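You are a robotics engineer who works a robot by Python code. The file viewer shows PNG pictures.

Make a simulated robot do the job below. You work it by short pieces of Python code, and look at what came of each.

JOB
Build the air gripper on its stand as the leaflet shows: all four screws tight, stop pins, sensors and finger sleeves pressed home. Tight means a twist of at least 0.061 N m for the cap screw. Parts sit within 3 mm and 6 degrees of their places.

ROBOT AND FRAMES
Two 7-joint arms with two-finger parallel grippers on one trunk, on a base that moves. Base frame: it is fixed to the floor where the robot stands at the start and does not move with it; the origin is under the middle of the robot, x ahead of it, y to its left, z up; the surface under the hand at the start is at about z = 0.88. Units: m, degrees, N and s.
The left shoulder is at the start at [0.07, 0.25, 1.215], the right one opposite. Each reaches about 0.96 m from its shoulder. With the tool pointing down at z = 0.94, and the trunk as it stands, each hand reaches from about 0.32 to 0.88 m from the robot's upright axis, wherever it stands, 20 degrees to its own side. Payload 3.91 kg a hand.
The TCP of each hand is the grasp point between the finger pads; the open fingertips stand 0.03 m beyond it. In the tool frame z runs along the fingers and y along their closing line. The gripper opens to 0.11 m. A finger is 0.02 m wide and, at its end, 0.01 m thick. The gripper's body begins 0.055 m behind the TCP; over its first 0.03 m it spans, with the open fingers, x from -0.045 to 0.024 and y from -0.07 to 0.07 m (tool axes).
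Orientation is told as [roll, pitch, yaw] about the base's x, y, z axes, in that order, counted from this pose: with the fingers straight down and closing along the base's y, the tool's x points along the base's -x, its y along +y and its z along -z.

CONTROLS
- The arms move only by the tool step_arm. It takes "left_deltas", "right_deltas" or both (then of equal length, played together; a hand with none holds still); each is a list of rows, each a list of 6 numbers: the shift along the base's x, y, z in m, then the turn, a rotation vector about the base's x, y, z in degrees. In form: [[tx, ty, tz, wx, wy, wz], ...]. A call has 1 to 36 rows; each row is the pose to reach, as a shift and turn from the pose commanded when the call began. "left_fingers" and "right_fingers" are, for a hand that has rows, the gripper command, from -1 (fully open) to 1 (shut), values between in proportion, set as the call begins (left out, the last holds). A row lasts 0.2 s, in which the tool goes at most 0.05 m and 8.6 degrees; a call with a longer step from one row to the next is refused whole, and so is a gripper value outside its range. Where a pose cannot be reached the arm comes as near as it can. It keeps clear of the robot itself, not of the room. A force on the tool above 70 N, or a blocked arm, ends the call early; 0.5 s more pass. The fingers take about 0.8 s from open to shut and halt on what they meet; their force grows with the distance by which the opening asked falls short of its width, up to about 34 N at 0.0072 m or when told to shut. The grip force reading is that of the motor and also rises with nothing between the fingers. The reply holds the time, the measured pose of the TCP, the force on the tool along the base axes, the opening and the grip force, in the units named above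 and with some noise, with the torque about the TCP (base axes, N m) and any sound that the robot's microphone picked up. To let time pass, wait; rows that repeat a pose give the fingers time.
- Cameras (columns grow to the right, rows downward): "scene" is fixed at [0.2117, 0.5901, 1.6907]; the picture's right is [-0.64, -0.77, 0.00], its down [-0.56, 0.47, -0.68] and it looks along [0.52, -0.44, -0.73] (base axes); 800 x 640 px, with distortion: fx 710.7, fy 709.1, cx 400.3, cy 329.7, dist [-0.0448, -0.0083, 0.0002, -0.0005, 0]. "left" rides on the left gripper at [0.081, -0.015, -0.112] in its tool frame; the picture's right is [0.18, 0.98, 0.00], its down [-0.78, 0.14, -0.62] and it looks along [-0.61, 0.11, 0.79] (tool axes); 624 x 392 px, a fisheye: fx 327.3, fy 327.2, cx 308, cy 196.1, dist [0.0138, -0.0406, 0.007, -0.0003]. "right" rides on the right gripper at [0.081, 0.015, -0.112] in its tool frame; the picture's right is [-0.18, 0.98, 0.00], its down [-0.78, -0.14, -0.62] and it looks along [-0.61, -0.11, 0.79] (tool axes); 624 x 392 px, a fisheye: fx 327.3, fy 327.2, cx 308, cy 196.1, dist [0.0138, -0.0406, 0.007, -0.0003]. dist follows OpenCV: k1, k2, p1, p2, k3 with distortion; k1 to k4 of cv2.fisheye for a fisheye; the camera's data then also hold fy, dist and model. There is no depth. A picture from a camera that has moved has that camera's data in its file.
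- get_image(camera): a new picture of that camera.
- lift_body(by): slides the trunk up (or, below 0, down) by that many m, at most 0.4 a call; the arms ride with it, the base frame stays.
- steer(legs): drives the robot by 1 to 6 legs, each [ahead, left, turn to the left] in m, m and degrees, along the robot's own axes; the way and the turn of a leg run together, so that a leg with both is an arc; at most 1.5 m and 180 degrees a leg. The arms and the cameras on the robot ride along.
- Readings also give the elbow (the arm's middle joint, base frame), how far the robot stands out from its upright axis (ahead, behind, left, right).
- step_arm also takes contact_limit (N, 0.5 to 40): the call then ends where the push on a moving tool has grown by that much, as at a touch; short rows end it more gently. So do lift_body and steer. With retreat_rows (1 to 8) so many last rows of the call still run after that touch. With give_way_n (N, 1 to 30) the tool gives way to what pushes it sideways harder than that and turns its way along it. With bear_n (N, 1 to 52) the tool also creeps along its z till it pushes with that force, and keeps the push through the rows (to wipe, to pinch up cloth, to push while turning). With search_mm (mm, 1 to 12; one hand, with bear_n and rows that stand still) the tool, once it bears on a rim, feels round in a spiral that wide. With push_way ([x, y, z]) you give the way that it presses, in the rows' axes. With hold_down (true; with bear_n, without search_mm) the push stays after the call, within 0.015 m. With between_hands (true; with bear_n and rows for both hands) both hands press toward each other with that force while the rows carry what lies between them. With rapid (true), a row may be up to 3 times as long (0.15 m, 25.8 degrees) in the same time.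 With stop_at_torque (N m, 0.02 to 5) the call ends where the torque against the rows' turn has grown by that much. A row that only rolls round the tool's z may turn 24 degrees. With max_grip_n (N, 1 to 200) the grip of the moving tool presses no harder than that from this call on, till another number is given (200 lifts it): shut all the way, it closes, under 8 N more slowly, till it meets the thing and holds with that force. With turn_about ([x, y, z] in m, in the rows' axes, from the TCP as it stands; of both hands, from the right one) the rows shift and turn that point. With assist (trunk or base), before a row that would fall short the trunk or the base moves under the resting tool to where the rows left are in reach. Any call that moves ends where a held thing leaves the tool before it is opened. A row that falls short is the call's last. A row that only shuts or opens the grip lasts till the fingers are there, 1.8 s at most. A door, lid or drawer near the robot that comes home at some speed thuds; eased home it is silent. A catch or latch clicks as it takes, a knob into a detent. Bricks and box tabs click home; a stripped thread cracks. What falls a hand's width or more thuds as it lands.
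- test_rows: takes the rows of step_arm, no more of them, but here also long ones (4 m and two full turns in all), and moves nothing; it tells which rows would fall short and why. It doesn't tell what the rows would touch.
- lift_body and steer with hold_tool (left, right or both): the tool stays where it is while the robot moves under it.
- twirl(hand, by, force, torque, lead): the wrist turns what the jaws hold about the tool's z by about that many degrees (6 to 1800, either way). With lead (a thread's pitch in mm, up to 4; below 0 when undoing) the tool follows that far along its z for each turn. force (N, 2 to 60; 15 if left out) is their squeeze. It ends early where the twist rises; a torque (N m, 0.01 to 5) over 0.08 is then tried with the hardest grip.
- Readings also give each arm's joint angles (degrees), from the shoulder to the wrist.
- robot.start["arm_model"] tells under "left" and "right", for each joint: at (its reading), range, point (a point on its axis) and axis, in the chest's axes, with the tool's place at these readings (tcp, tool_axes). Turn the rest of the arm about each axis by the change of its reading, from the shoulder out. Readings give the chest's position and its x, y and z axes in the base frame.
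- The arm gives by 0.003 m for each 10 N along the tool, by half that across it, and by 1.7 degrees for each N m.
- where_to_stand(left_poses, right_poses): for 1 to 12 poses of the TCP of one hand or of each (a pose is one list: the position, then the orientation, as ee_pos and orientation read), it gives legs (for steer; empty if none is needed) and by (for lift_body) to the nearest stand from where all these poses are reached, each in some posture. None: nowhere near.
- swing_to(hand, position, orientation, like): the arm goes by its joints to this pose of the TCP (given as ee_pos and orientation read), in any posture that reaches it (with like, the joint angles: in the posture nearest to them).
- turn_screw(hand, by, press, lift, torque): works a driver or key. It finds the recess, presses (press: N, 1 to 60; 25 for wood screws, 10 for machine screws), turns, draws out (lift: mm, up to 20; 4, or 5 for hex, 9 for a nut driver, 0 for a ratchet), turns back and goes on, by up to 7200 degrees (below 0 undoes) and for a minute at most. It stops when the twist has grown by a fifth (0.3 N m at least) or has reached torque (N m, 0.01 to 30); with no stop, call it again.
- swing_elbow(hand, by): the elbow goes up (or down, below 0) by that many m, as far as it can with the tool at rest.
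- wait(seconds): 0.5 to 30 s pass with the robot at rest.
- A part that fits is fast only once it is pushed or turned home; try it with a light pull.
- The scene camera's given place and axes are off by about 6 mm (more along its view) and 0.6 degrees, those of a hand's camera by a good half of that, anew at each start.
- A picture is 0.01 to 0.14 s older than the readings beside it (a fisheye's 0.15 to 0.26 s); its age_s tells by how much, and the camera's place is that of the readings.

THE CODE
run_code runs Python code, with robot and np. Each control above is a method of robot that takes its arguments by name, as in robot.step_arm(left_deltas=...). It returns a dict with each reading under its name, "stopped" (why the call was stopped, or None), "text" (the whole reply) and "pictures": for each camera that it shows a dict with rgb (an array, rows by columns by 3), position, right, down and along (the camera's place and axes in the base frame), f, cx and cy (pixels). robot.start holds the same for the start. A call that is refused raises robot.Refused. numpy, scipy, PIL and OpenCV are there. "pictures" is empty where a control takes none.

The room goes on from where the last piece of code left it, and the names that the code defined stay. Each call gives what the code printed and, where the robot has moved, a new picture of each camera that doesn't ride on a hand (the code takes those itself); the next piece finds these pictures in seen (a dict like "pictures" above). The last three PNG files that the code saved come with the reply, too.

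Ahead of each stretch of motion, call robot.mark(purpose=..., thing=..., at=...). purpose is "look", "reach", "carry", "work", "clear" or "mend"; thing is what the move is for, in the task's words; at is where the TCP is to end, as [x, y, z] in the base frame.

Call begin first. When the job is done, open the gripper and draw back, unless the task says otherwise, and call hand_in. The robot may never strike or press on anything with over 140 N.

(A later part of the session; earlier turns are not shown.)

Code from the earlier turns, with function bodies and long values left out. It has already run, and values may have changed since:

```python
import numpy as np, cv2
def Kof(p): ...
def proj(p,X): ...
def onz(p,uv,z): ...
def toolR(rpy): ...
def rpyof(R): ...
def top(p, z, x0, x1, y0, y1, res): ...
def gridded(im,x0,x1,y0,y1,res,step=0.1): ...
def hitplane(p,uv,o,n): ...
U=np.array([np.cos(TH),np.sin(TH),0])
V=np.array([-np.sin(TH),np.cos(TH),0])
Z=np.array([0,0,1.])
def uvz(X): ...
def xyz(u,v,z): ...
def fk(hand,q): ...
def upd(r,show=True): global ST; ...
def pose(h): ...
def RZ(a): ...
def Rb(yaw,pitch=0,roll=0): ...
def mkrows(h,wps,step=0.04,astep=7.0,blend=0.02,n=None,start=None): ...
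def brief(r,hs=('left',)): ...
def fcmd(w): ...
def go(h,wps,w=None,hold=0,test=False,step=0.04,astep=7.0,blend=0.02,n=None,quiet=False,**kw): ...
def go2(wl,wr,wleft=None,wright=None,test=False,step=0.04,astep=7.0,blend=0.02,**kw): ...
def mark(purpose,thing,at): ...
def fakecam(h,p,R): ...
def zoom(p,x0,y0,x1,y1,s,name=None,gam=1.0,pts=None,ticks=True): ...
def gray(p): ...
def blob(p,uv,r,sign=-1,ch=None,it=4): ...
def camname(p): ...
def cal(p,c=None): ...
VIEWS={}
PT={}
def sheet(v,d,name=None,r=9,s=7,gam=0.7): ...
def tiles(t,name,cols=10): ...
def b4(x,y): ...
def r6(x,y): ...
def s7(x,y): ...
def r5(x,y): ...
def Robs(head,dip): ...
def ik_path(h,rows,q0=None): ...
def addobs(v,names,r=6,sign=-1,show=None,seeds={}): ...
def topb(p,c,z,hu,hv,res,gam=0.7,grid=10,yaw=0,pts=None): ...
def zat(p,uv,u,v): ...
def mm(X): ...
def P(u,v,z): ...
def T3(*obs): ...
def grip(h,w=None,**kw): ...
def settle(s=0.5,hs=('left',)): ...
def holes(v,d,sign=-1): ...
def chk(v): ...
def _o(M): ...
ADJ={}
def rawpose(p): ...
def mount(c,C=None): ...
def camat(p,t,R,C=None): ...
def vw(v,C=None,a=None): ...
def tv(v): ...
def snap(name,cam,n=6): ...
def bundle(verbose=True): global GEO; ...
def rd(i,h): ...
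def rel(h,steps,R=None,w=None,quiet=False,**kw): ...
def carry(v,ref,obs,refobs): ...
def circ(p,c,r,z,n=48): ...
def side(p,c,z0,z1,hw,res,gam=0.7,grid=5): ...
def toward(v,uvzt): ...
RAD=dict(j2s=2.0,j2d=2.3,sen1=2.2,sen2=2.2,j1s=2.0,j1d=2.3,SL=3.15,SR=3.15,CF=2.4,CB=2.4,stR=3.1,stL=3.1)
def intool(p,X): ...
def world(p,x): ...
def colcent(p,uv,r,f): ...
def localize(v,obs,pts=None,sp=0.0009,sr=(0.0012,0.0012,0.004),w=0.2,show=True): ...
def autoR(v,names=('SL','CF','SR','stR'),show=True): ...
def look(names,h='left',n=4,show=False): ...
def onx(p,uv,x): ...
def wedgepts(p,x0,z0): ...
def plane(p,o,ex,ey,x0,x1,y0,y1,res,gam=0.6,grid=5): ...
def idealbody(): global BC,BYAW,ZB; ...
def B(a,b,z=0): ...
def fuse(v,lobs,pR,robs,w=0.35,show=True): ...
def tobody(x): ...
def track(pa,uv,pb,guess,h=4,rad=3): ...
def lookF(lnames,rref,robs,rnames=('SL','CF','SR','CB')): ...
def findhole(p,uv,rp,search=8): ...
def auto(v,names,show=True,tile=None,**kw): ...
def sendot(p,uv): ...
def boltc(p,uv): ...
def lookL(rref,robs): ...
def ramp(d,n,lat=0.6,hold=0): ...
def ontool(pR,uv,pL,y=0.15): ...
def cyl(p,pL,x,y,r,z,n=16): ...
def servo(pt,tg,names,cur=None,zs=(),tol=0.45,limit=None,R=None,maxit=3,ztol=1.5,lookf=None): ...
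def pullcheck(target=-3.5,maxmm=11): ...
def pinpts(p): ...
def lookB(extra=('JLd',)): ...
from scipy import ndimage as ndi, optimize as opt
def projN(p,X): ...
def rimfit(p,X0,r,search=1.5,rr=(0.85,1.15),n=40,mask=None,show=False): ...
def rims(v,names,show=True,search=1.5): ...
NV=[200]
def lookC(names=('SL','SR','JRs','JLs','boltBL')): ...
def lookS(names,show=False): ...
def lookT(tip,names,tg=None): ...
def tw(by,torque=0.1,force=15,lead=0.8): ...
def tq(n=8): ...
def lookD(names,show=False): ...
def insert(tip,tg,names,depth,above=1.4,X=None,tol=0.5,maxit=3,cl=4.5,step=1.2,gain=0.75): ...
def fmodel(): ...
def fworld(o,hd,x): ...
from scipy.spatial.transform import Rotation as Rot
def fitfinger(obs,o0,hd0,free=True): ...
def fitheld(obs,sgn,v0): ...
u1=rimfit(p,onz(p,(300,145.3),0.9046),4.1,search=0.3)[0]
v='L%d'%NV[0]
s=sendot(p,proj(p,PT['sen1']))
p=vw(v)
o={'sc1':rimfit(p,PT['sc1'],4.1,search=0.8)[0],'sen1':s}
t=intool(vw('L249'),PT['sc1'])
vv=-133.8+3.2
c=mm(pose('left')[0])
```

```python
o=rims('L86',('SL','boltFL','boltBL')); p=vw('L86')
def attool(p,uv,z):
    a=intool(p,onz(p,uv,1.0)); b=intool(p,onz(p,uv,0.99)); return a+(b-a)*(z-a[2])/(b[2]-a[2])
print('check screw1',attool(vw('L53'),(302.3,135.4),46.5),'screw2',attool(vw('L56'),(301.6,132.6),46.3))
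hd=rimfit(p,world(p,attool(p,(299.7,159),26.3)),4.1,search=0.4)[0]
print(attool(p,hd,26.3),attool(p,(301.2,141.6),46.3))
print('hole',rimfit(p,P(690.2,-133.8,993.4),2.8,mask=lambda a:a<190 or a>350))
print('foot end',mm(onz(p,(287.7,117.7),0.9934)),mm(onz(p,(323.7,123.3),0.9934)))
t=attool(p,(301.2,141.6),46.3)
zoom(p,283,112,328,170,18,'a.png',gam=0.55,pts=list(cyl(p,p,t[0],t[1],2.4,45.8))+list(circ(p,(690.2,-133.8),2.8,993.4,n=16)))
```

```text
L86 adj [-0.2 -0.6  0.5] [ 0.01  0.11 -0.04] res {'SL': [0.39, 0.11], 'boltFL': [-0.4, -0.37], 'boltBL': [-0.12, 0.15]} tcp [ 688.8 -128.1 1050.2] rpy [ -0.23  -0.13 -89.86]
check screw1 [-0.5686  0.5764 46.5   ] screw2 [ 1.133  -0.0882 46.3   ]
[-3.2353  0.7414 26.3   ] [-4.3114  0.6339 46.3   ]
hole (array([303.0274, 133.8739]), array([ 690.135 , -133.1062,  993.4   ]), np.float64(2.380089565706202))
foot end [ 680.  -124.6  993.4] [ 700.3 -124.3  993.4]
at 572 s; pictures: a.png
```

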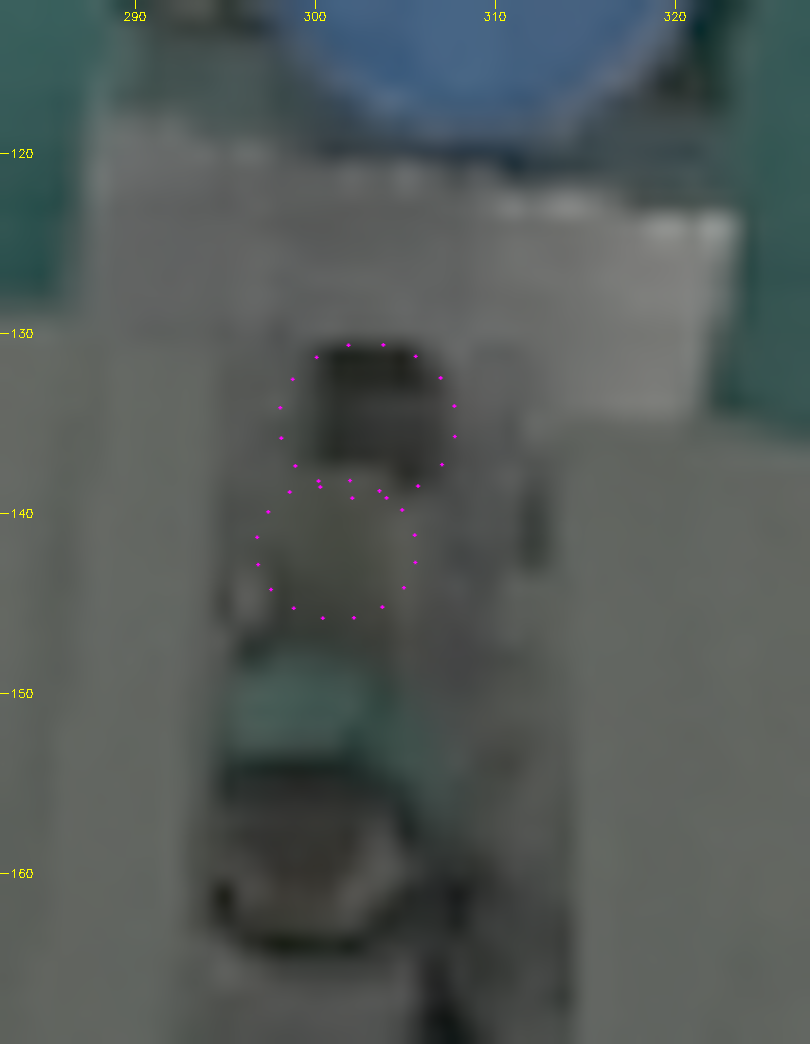

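```python
tip=np.array([-3.9,0.3,46.3]); tg=(690.2,-133.65,993.4); names=('SL','boltFL','boltBL')
X=insert(tip,tg,names,14.0,X=mm(world(vw('L86'),tip)),gain=0.75,tol=0.45,above=1.7)
p=vw('L%d'%NV[0]); zoom(p,250,70,370,190,8,'a.png',gam=0.6)
snap('R87','right'); zoom(vw('R87'),250,0,340,90,11,'b.png',gam=0.6)
```

```text
L250 adj [0.3 1.1 0.4] [ 0.03  0.08 -0.05] res {'SL': [0.28, 0.07], 'boltFL': [-0.39, -0.32], 'boltBL': [-0.03, 0.12]} tcp [ 690.1 -128.5 1041.4] rpy [ -0.27  -0.04 -89.81]
tip [ 690.2 -132.4  995.1] to go [ 0.   -1.25 -1.7 ]
L251 adj [0.7 0.5 0.6] [ 0.02  0.07 -0.02] res {'SL': [0.3, 0.08], 'boltFL': [-0.41, -0.29], 'boltBL': [-0.02, 0.11]} tcp [ 690.3 -130.3 1041.7] rpy [ -0.23   0.01 -89.84]
tip [ 690.5 -134.2  995.4] to go [-0.3   0.55 -2.  ]
L252 adj [ 0.4 -0.4  0.8] [ 0.02  0.08 -0.02] res {'SL': [0.28, 0.14], 'boltFL': [-0.25, -0.36], 'boltBL': [-0.09, 0.1]} tcp [ 690.7 -129.4 1040.2] rpy [ -0.26   0.03 -89.8 ]
tip [ 690.8 -133.2  993.9] to go [-0.6  -0.45 -0.5 ]
not centred
at 574 s; pictures: scene, a.png, b.png
```

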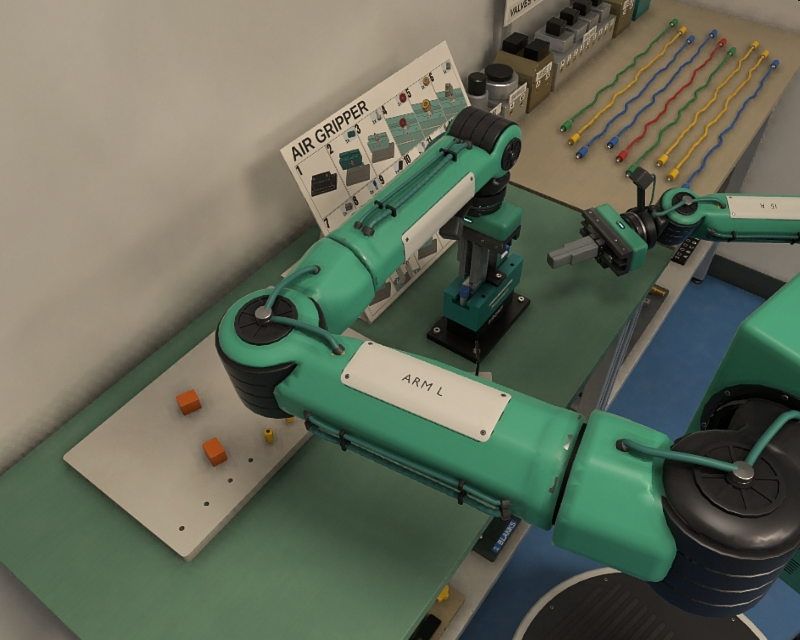

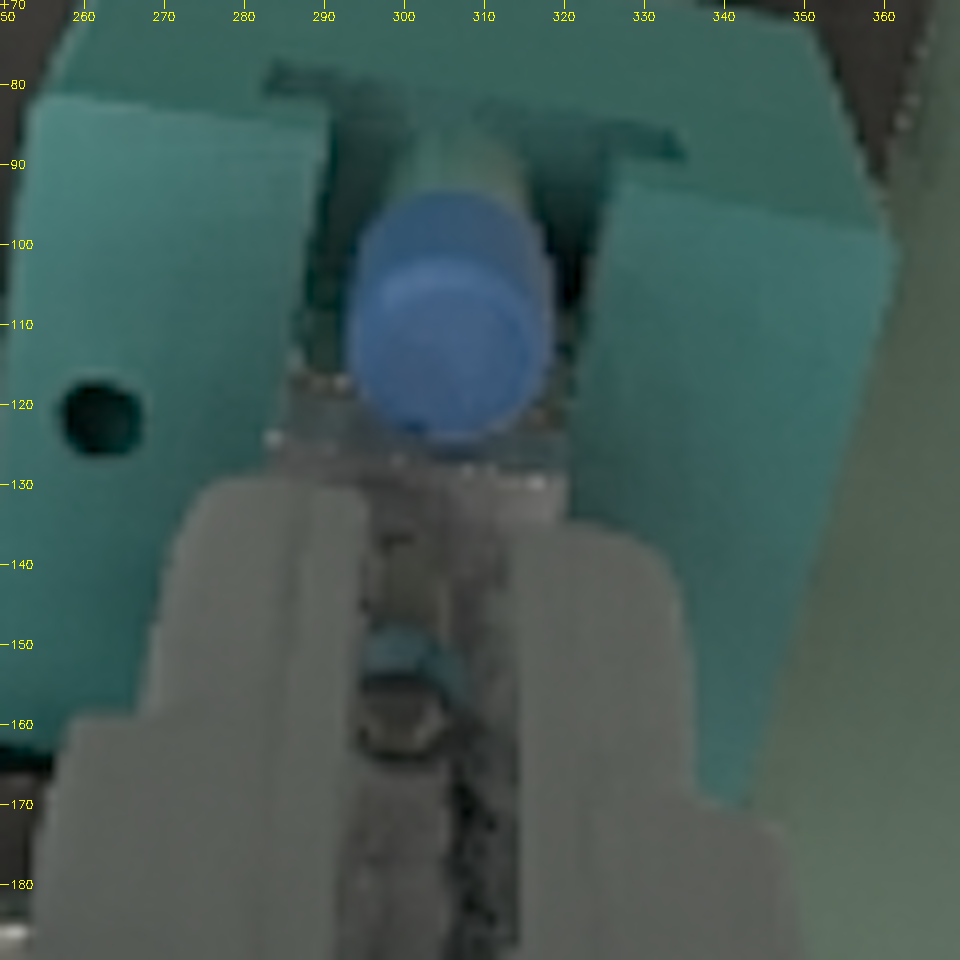

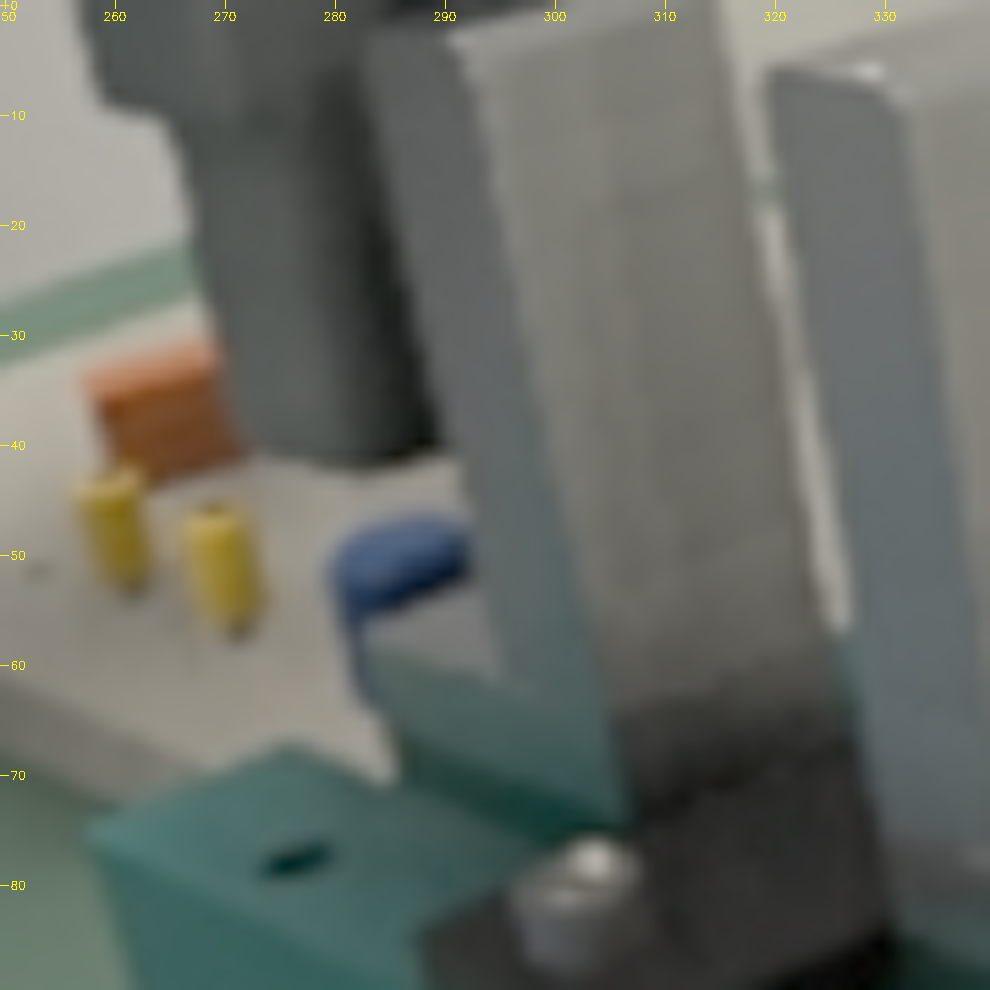

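```python
rows=[(-0.45,-0.2,0.1),(-0.45,-0.2,-0.6)]+[(-0.45,-0.2,-0.6-1.15*i) for i in range(1,13)]
r=rel('left',rows,contact_limit=4.5)
v,X=lookT(tip,names,tg)
p=vw(v); zoom(p,250,70,370,190,8,'a.png',gam=0.6)
```

```text
t=578.0 stopped=stopped in row 14 (left hand): the force on the tool changed by as much as was asked; the commanded pose now lies on the row's line, as far along as the tool got
 left: uvz=[ 0.6907 -0.1326  1.0289] rpy_b=[ -0.3  -0.1 -89.9] F=[-0.4, 1.1, -0.1] mean=None T=[0.02, 0.03, 0.0] w=0.007 g=33.3 q=[85.4, 24.2, -83.5, 103.3, 87.0, -95.3, 2.6]
  >> left joints allow a turn about the tool's z of: [170.0, -170.0]
  >> stopped in row 14 (left hand): the force on the tool changed by as much as was asked; the commanded pose now lies on the row's line, as far along as the tool got
L253 adj [0.8 1.3 0.5] [0.03 0.09 0.04] res {'SL': [0.33, 0.09], 'boltFL': [-0.44, -0.28], 'boltBL': [-0.03, 0.07]} tcp [ 690.8 -130.3 1028.7] rpy [ -0.36   0.03 -89.86]
tip [ 690.8 -134.2  982.4] to go [-0.6   0.55 11.  ]
at 578 s; pictures: scene, a.png
```

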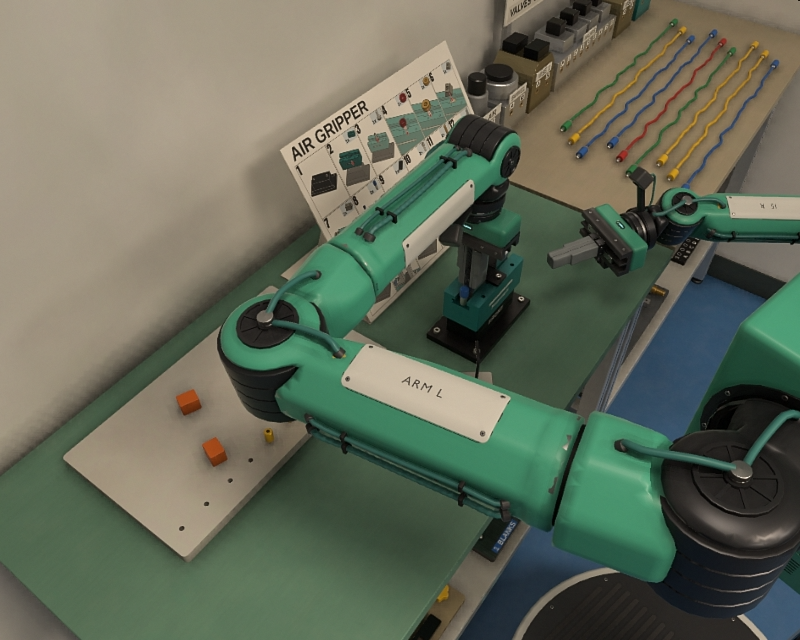

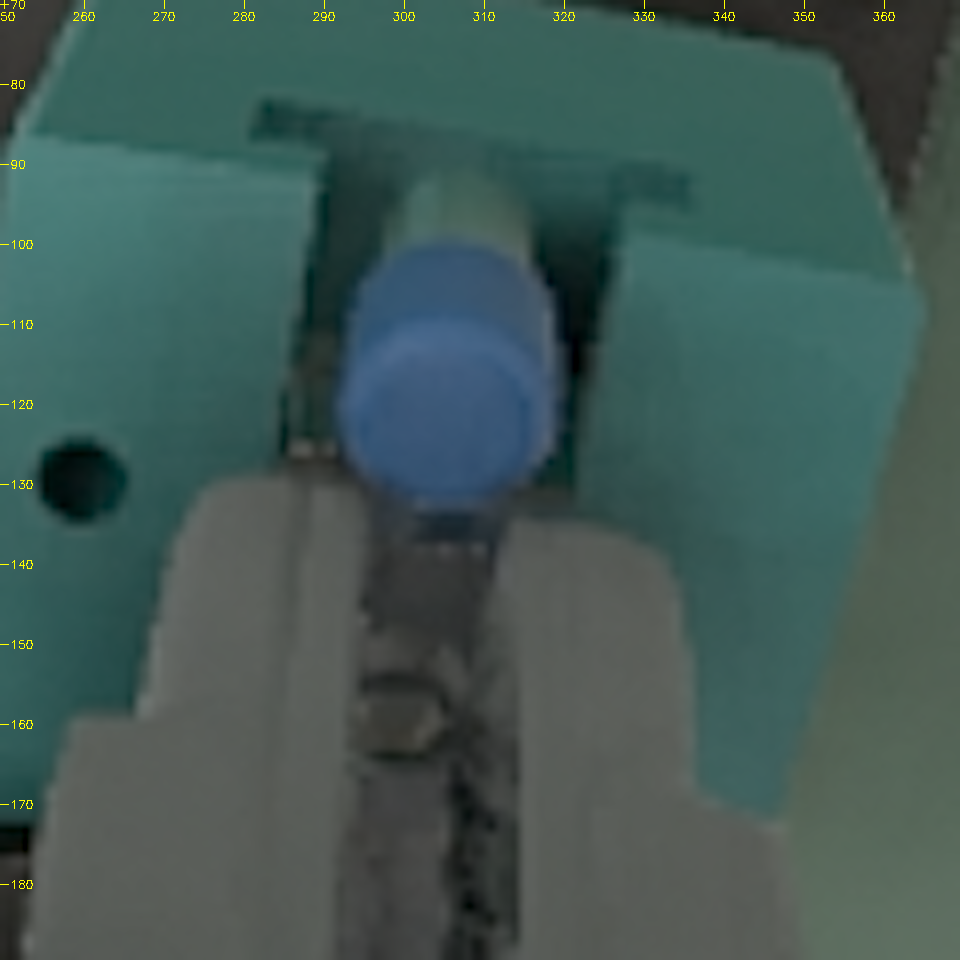

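```python
t=[]
for n in('L50','L51','L243','L85','R85','L34'):
    p=vw(n); a=proj(p,P(610.3,-27.7,923.7)); b=proj(p,P(612.3,-28.6,974.6)); c=proj(p,P(631.6,-55.3,975.2))
    print(n,np.round(mm(p['position'])),a.round(1),b.round(1),c.round(1))
def zk(n,f):
    p=vw(n); q=np.array([proj(p,P(*x)) for x in((610.3,-27.7,923.7),(612.3,-28.6,974.6),(631.6,-55.3,975.2))])
    x0,y0=np.maximum(q.min(0)-15,0).astype(int); x1,y1=(q.max(0)+15).astype(int)
    zoom(p,x0,y0,x1,y1,int(1000/max(x1-x0,y1-y0)),f,gam=0.6,pts=list(q))
zk('L50','a.png'); zk('L243','b.png'); zk('R85','c.png')
```

```text
L50 [ 784.   76. 1059.] [ 19.5 152. ] [-22.3 202.5] [ 10.2 243.3]
L51 [ 785.   71. 1040.] [  1.5 162.1] [-41.5 217.7] [ -7.6 260.6]
L243 [ 783.  150. 1052.] [ 44.2 240.1] [ 17.4 292.2] [ 49.8 320.8]
L85 [ 784.  196. 1050.] [ 60.4 276.6] [ 40.2 325.6] [ 69.9 348.3]
R85 [ 564. -365. 1085.] [201.4 124.5] [187.1  84.5] [210.8  81.6]
L34 [ 680.   -4. 1124.] [187.9   3. ] [156.2  16.5] [190.3  71.6]
at 578 s; pictures: a.png, b.png, c.png
```

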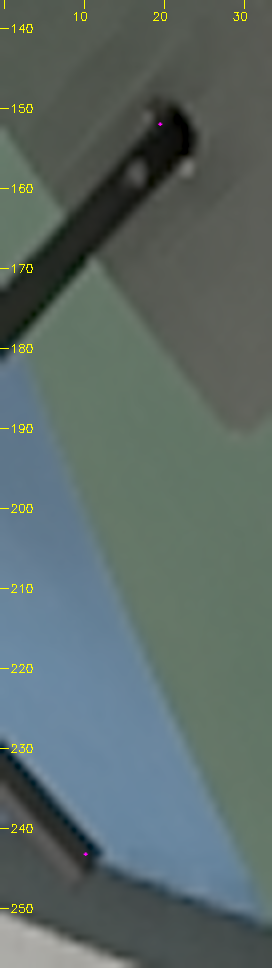

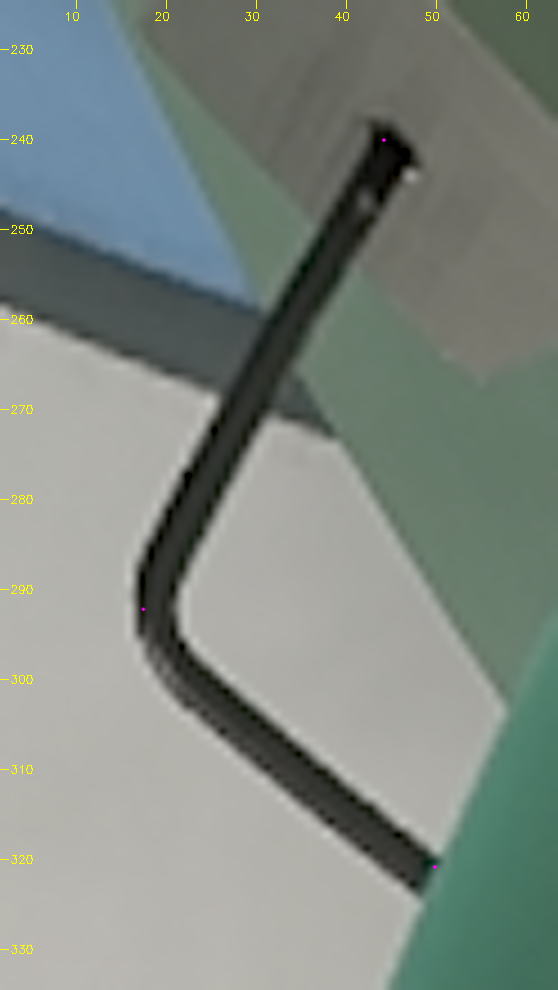

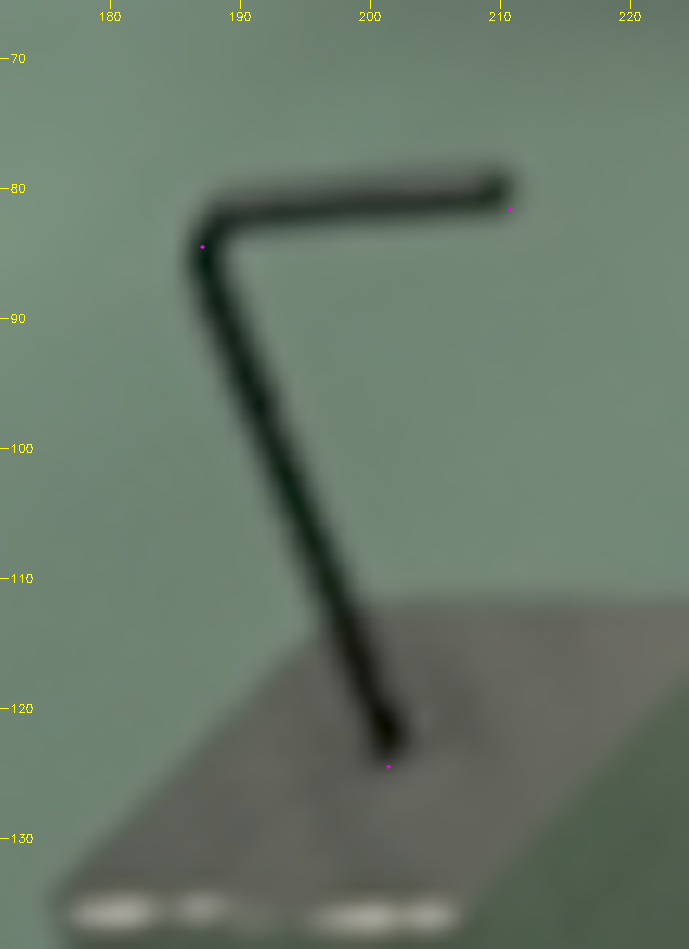

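```python
def centreline(p,A,Bq,n=14,hw=7):
    out=[]; im=p['rgb'].astype(float).mean(2); g=p['rgb'].astype(float)
    a=proj(p,A); b=proj(p,Bq); d=(b-a)/np.linalg.norm(b-a); nn=np.array([-d[1],d[0]])
    for t in np.linspace(0,1,n):
        c=proj(p,A+(Bq-A)*t); s=np.arange(-hw,hw+.01,0.25); xy=c[None]+s[:,None]*nn
        if xy[:,0].min()<1 or xy[:,1].min()<1 or xy[:,0].max()>622 or xy[:,1].max()>390: continue
        f=ndi.map_coordinates(im,[xy[:,1],xy[:,0]],order=1); i=np.argmin(f); lo=f[i]
        l=i
        while l>0 and f[l]<(lo+f[:4].mean())/2: l-=1
        h=i
        while h<len(f)-1 and f[h]<(lo+f[-4:].mean())/2: h+=1
        if l==0 or h==len(f)-1 or min(f[:4].mean(),f[-4:].mean())-lo<20: continue
        out.append(c+nn*(s[l]+s[h])/2)
    return out
A0,B0=P(610.6,-27.8,930),P(612.1,-28.5,968)
CL={}
for n in('L243','L244','L85','L249','L212','L213','L50','R85','R81','R3','L34'):
    if n in VIEWS:
        c=centreline(vw(n),A0,B0); 
        if len(c)>5: CL[n]=c
def fitline(CL,off=True):
    names=list(CL)
    def res(a):
        A=P(a[0],a[1],925); Bq=P(a[2],a[3],975); e=[]
        for i,n in enumerate(names):
            p=vw(n); nn=np.cross(A-p['position'],Bq-p['position']); nn/=np.linalg.norm(nn)
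            for uv in CL[n]: e.append((onz(p,uv,0.95)-p['position'])@nn/np.linalg.norm(onz(p,uv,0.95)-p['position'])*327-a[4+i])
        return np.array(e+list(a[4:]*0.5))
    x0=np.r_[610.3,-27.7,612.3,-28.6,np.zeros(len(names))]
    s=opt.least_squares(res,x0,jac=lambda a:np.array([(res(a+d)-res(a-d))/0.2 for d in np.eye(len(a))*0.1]).T)
    print(s.x[:4].round(2),dict(zip(names,s.x[4:].round(1))),'rms',s.fun[:-len(names)].std().round(2)); return s.x[:4]
print({k:len(v) for k,v in CL.items()})
kx=fitline(CL)
print('lean (deg) u,v',np.degrees((kx[2:]-kx[:2])/50).round(2))
for sub in(('L243','R85'),('L85','R81'),('L244','L34'),('L249','R3')):
    if all(k in CL for k in sub): x=fitline({k:CL[k] for k in sub}); print(sub,np.degrees((x[2:]-x[:2])/50).round(2))
print(T3(('L50',(10.3,244.5)),('R85',(211,79.8)),('L34',(190.3,71.6))))
```

```text
{'L243': 14, 'L244': 14, 'L85': 14, 'L249': 14, 'L212': 10, 'R85': 14, 'R81': 14, 'R3': 14, 'L34': 9}
[611.71 -28.47 612.48 -29.12] {'L243': np.float64(0.7), 'L244': np.float64(-0.4), 'L85': np.float64(-0.6), 'L249': np.float64(-1.6), 'L212': np.float64(0.1), 'R85': np.float64(-0.5), 'R81': np.float64(-0.0), 'R3': np.float64(-0.8), 'L34': np.float64(0.4)} rms 0.31
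lean (deg) u,v [ 0.88 -0.74]
[611.38 -27.7  611.85 -29.14] {'L243': np.float64(0.0), 'R85': np.float64(-0.0)} rms 0.2
('L243', 'R85') [ 0.55 -1.65]
[611.66 -29.43 612.18 -30.37] {'L85': np.float64(-0.0), 'R81': np.float64(-0.0)} rms 0.12
('L85', 'R81') [ 0.6  -1.08]
[612.52 -27.89 613.87 -28.25] {'L244': np.float64(0.0), 'L34': np.float64(0.0)} rms 0.26
('L244', 'L34') [ 1.55 -0.41]
[610.3  -32.45 610.76 -34.45] {'L249': np.float64(0.0), 'R3': np.float64(-0.0)} rms 0.34
('L249', 'R3') [ 0.53 -2.3 ]
(array([632.4, -54.9, 976.5]), [[-0.6, 0.1], [-0.0, 0.2], [0.8, 0.1]])
at 578 s; pictures: none, as the robot has not moved
```

```python
kup=np.array([0.014,-0.016,1.0]); kupB=kup[0]*U+kup[1]*V+Z; kupB/=np.linalg.norm(kupB)
Rk=Rot.from_rotvec(np.cross(Z,kupB)).as_matrix()@Rb(-52.2)
print(Rk[:,2],-kupB)
def kaxis(z): return np.array([612.4+0.014*(z-975),-29.1-0.016*(z-975),z])
mark('clear','cap screw',P(690.5,-110,1055))
r=rel('left',[(0,0,0.3),(0,0,0.8),(0,0.5,5),(0,3,16)],w=0.02,quiet=True)
snap('L88','left')
mark('reach','hex key',P(*kaxis(994.3)))
r=go('left',[(P(688,-112,1054),None),(P(*kaxis(1048)),Rk),(P(*kaxis(1018)),Rk)],w=0.016,hold=3)
snap('L89','left'); snap('R89','right')
p=vw('L89'); K=[P(*kaxis(z)) for z in(924,940,960,977)]+[P(632.4,-54.9,976.5)]
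zoom(p,250,50,350,220,6,'a.png',gam=0.6,pts=[proj(p,x) for x in K])
zoom(vw('L88'),260,100,340,200,10,'c.png',gam=0.5)
pR=vw('R89'); zoom(pR,150,20,250,140,8,'b.png',gam=0.6,pts=[proj(pR,x) for x in K])
```

```text
[-0.0174  0.0122 -0.9998] [-0.0174  0.0122 -0.9998]
t=581.9 stopped=None
 left: uvz=[ 0.614  -0.0287  1.0185] rpy_b=[  0.3   1.  -52. ] F=[0.7, -0.2, 0.7] mean=[-0.19, -0.28, 0.12] T=[-0.04, -0.02, -0.01] w=0.0163 g=0.2 q=[82.9, 38.4, -83.2, 125.3, 87.3, -96.0, 48.3]
  >> left joints allow a turn about the tool's z of: [220.0, -120.0]
at 582 s; pictures: scene, a.png, c.png, b.png
```

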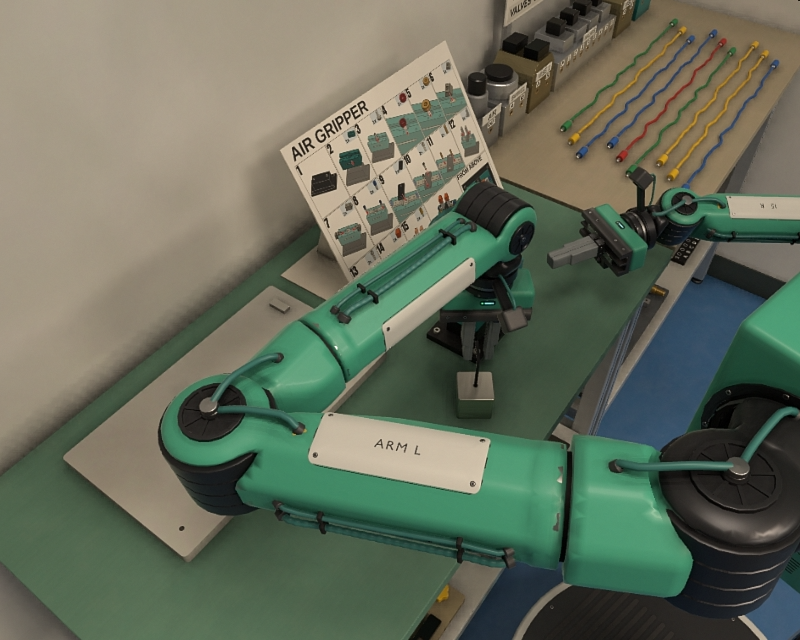

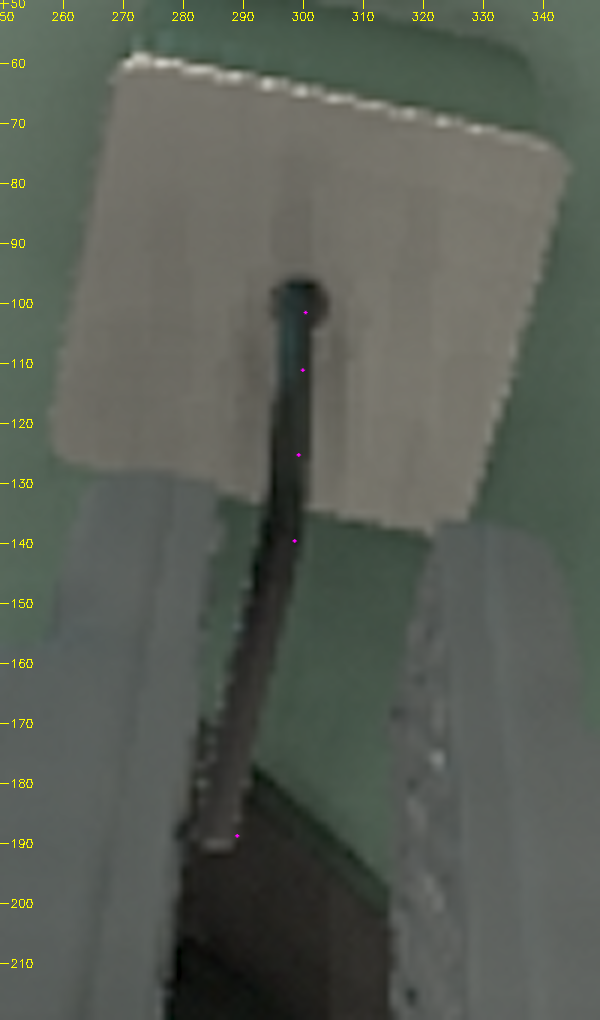

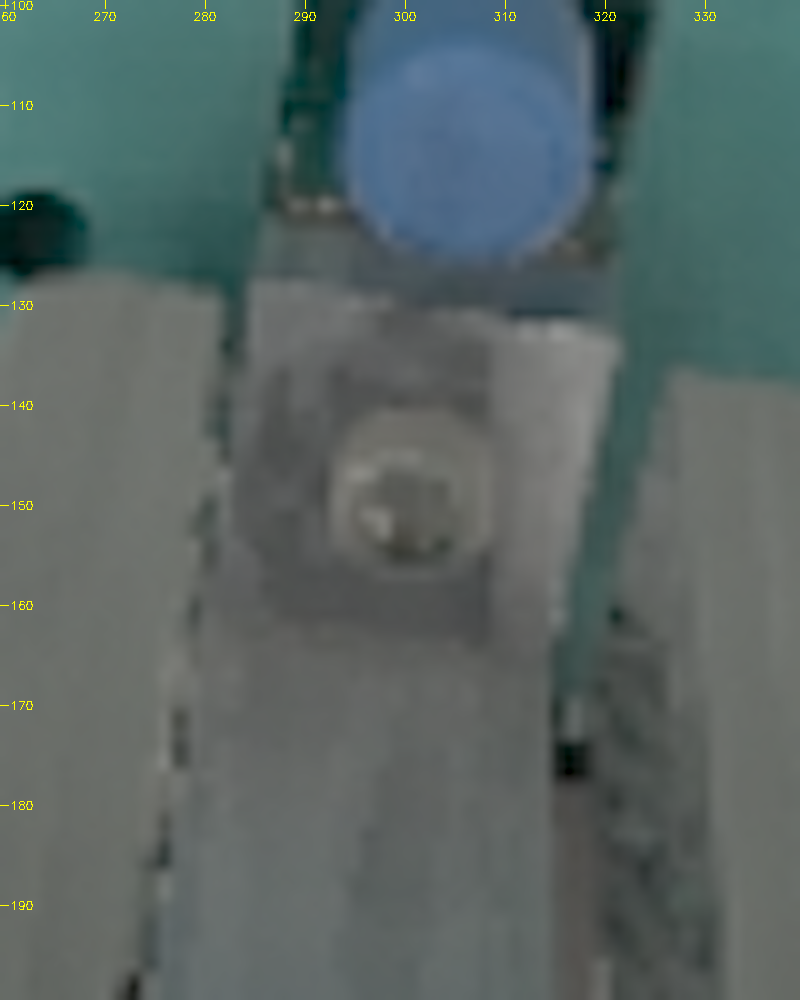

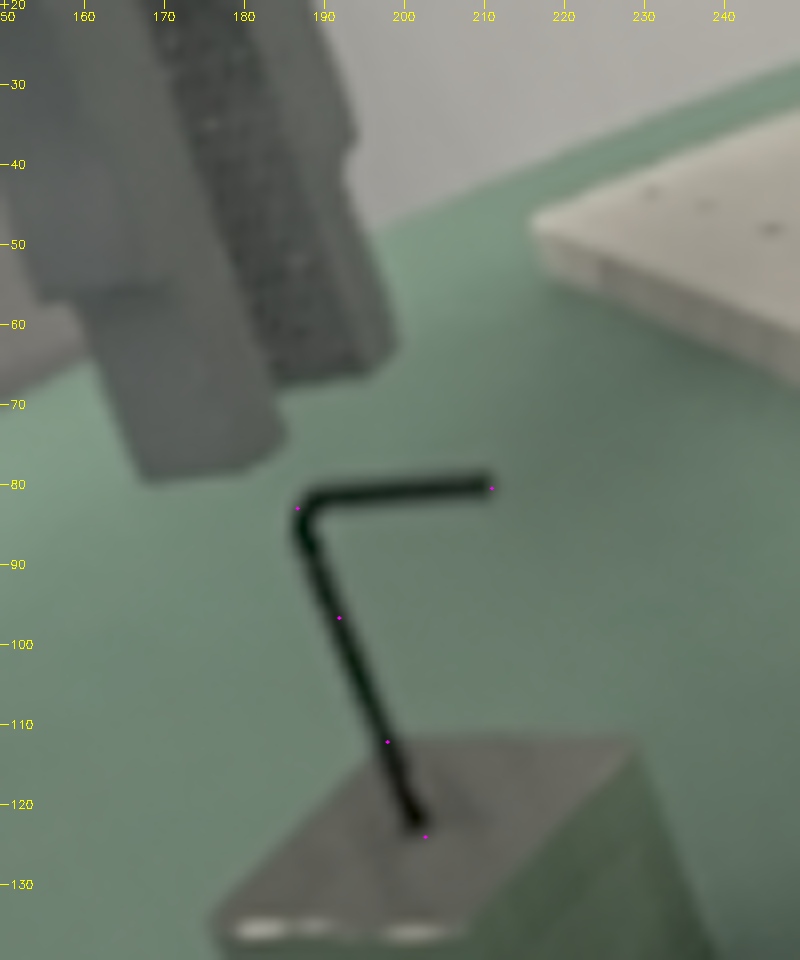

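```python
p=vw('L89'); autoR('R89',('SL','SR')); pR=vw('R89')
hk=rimfit(p,onz(p,(299.4,100),0.9237),3.0,search=0.5,mask=lambda a:a<260 or a>350); print(hk)
print(T3(('L89',hk[0]),('L243',(45,240.9)),('L50',(20.3,153.3)),('R89',(201.5,122.4))))
print(T3(('L89',(285.6,191)),('L50',(10.3,244.5)),('R89',(211.2,80.0)),('L34',(190.3,71.6))))
for z in(923,924,925): print(z,intool(p,onz(p,hk[0],z/1e3)))
c=centreline(p,P(*kaxis(930)),P(*kaxis(968)),hw=8); 
def onx(p,uv,x):
    a=intool(p,onz(p,uv,1.0)); b=intool(p,onz(p,uv,0.9)); return a+(b-a)*(x-a[0])/(b[0]-a[0])
print(np.round([onx(p,q,1.0) for q in c],1).tolist())
c=centreline(p,P(617,-35,977),P(630.5,-52.5,976.5),hw=7,n=8); print(np.round([intool(p,onz(p,q,0.977)) for q in c],1).tolist())
print(intool(p,onz(p,(285.6,191),0.9775)),intool(p,onz(p,(294.3,150),0.977)))
print([intool(p,P(*kaxis(z))) for z in(924,977)])
o=rims('L88',('SL','boltFL','boltBL')); p8=vw('L88')
for z in(1000.5,1001.3,1002.5): print(z,rimfit(p8,onz(p8,(300.7,150.7),z/1e3),4.1,search=0.4)[1])
```

```text
R89 adj [-0.4  0.4 -1.4] [-0.01  0.01 -0.05] res {'SL': [0.13, 0.02], 'SR': [-0.11, 0.02]} tcp [ 606.7 -274.1  990.9] rpy [  -1.35   84.14 -124.11]
(array([299.4331, 100.2645]), array([610.6546, -28.2106, 923.7   ]), np.float64(3.136669888523766))
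(array([611.1, -28. , 924.4]), [[0.7, 0.6], [-0.5, 0.3], [-0.6, -0.2], [0.4, 0.6]])
(array([632. , -56. , 976.1]), [[1.6, -1.9], [0.0, 0.9], [-0.2, 0.0], [0.1, 2.1]])
923 [-0.29 -2.28 95.48]
924 [ 0.11 -2.33 94.48]
925 [ 0.5  -2.37 93.49]
[[1.0, -2.6, 84.0], [1.0, -2.4, 81.2], [1.0, -2.4, 78.4], [1.0, -2.4, 75.5], [1.0, -2.2, 72.7], [1.0, -2.2, 69.8], [1.0, -2.3, 66.9], [1.0, -2.5, 64.0], [1.0, -2.4, 61.1], [1.0, -2.5, 58.3], [1.0, -2.3, 55.4], [1.0, -2.4, 52.6], [1.0, -2.3, 49.7], [1.0, -2.2, 46.8]]
[]
[-34.52  -3.19  40.27] [-7.27 -2.47 41.32]
[array([-0.71, -1.52, 94.47]), array([-0.76, -1.25, 41.46])]
L88 adj [ 1.3  0.5 -0.4] [ 0.02  0.1  -0.07] res {'SL': [0.59, 0.09], 'boltFL': [-0.33, -0.41], 'boltBL': [-0.18, 0.15]} tcp [ 690.2 -127.2 1043.3] rpy [ -0.35  -0.05 -89.88]
1000.5 [ 690.1948 -135.0876 1000.5   ]
1001.3 [ 690.9183 -134.9194 1001.3   ]
1002.5 [ 690.8083 -134.1938 1002.5   ]
at 582 s; pictures: none, as the robot has not moved
```

```python
Rt=pose('left')[1]
d=Rt@np.array([-0.4,-2.45*0.85,24.1])*1e-3; d=np.array([d@U,d@V,d[2]])*1e3; print(d)
Rk=Rot.from_rotvec(np.cross(Z,kupB)).as_matrix()@Rb(-53.4)
r=rel('left',ramp(d,4,hold=3),R=Rk)
snap('L90','left'); snap('R90','right'); p=vw('L90')
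hk=rimfit(p,P(611,-28.1,924.3),3.1,search=2,mask=lambda a:a<260 or a>350); print(hk)
PT['kh']=P(611,-28.1,924.3);RAD['kh']=3.1
localize('L90',{'kh':hk[0]}); p=vw('L90')
print('hole in tool',intool(p,PT['kh']))
c=centreline(p,P(*kaxis(930)),P(*kaxis(955)),hw=8); print(np.round([onx(p,q,0.0) for q in c],1).tolist())
zoom(p,250,70,350,240,6,'a.png',gam=0.6,pts=[proj(p,world(p,(0,0.15,z))) for z in(17,30,45,60,70)]+[proj(p,world(p,(-34,0.15,17)))])
pR=vw('R90'); zoom(pR,150,20,250,140,8,'b.png',gam=0.6)
```

```text
[ -1.5544  -1.188  -24.1139]
t=583.3 stopped=None
 left: uvz=[ 0.6123 -0.0293  0.9946] rpy_b=[ -0.3   1.3 -53.6] F=[0.2, -0.2, 0.0] mean=[-0.19, 0.34, -0.11] T=[0.02, 0.04, -0.02] w=0.0163 g=0.1 q=[80.5, 38.4, -84.7, 125.2, 84.4, -94.3, 46.5]
  >> left joints allow a turn about the tool's z of: [210.0, -130.0]
(array([303.254 , 115.1419]), array([610.7585, -27.3315, 924.3   ]), np.float64(2.6352068430602795))
L90 adj [ 0.2 -0.7  0.2] [-0. -0.  0.] res {'kh': [-0.01, 0.02]} tcp [612.  -29.8 994.9] rpy [ -0.27   1.16 -53.37]
hole in tool [ 0.49  0.53 70.57]
[[0.0, 0.1, 64.4], [-0.0, 0.2, 62.6], [0.0, 0.2, 60.6], [0.0, 0.2, 58.7], [0.0, 0.1, 56.8], [0.0, 0.3, 54.9], [0.0, 0.3, 53.0], [0.0, 0.3, 51.1], [-0.0, 0.3, 49.1], [0.0, 0.3, 47.2], [0.0, 0.3, 45.3], [0.0, 0.3, 43.4], [0.0, 0.2, 41.4], [0.0, 0.1, 39.5]]
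at 583 s; pictures: scene, a.png, b.png
```

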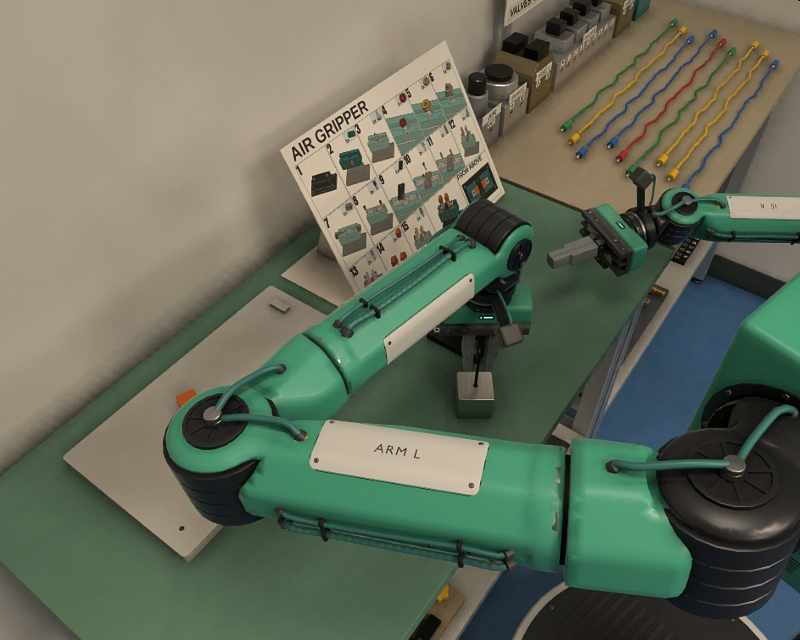

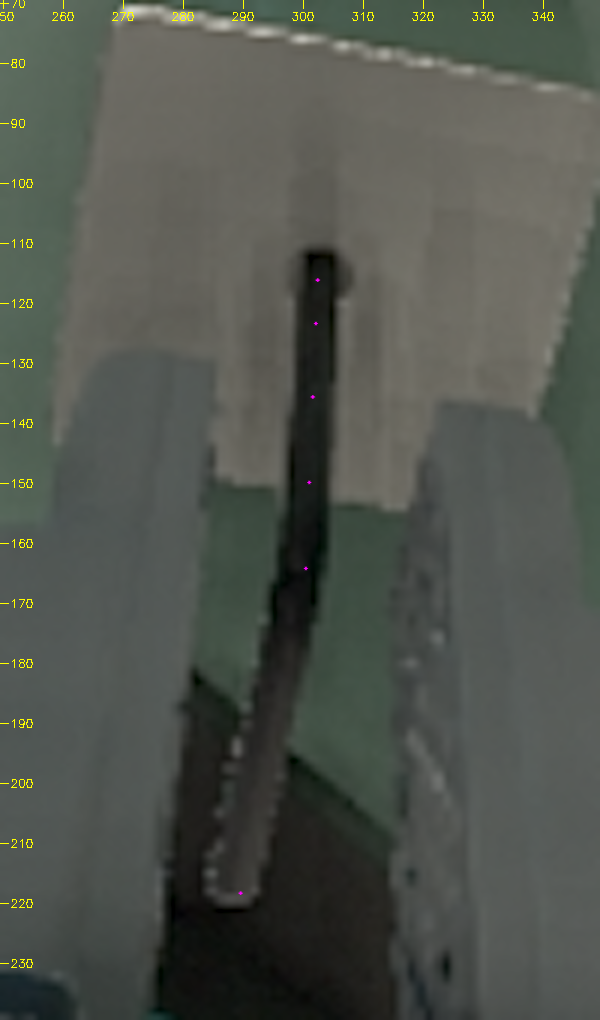

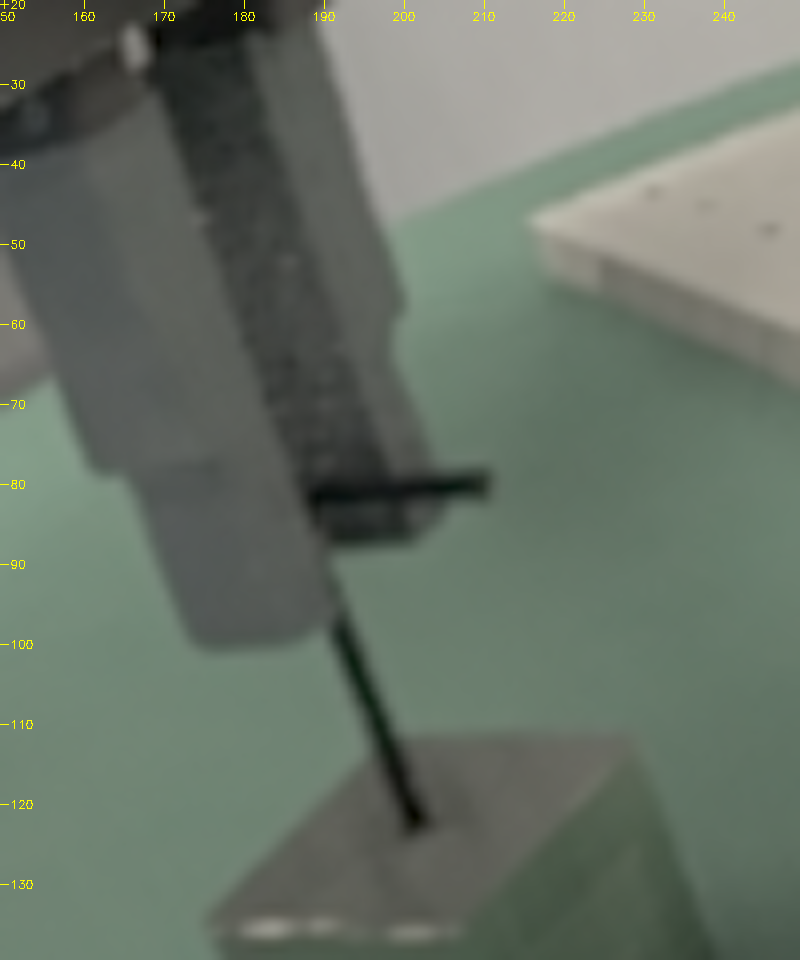

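```python
r=grip('left')
snap('L91','left'); KP0=pose('left'); KV='L91'
mark('carry','hex key',P(*kaxis(1070)))
d=kup*70
r=rel('left',[tuple(d*f) for f in(0.05,0.18,0.38,0.62,0.85,1,1,1,1)])
snap('L92','left'); snap('R92','right'); p=vw('L92')
zoom(p,250,60,350,240,6,'a.png',gam=0.6,pts=[proj(p,world(p,(0,0.15,z))) for z in(17,30,45,60,70,80,90,100)])
autoR('R92',('SL','SR')); pR=vw('R92'); zoom(pR,140,0,240,140,8,'b.png',gam=0.6,pts=[proj(pR,world(p,(0,0.15,z))) for z in(30,40,50,60,70,80,90,100)])
```

```text
t=583.9 stopped=None
 left: uvz=[ 0.6119 -0.0297  0.9942] rpy_b=[ -0.3   1.3 -53.6] F=[-0.1, -0.3, -0.6] mean=[-0.49, -0.15, 0.7] T=[0.02, 0.01, -0.04] w=0.0032 g=34.1 q=[80.5, 38.3, -84.8, 125.1, 84.4, -94.3, 46.6]
  >> left joints allow a turn about the tool's z of: [210.0, -130.0]
t=585.8 stopped=None
 left: uvz=[ 0.6126 -0.0303  1.0633] rpy_b=[ -0.3   1.3 -53.6] F=[-0.3, -0.4, -0.7] mean=[0.32, -0.02, 0.13] T=[0.01, 0.0, -0.01] w=0.0032 g=34.3 q=[86.4, 37.6, -79.2, 124.6, 93.4, -99.3, 47.4]
  >> left joints allow a turn about the tool's z of: [220.0, -120.0]
R92 adj [-0.1  0.8 -1.7] [-0.02  0.01 -0.1 ] res {'SL': [0.26, 0.03], 'SR': [-0.2, 0.01]} tcp [ 607.  -273.7  990.5] rpy [  -1.37   84.14 -124.19]
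at 586 s; pictures: scene, a.png, b.png
```

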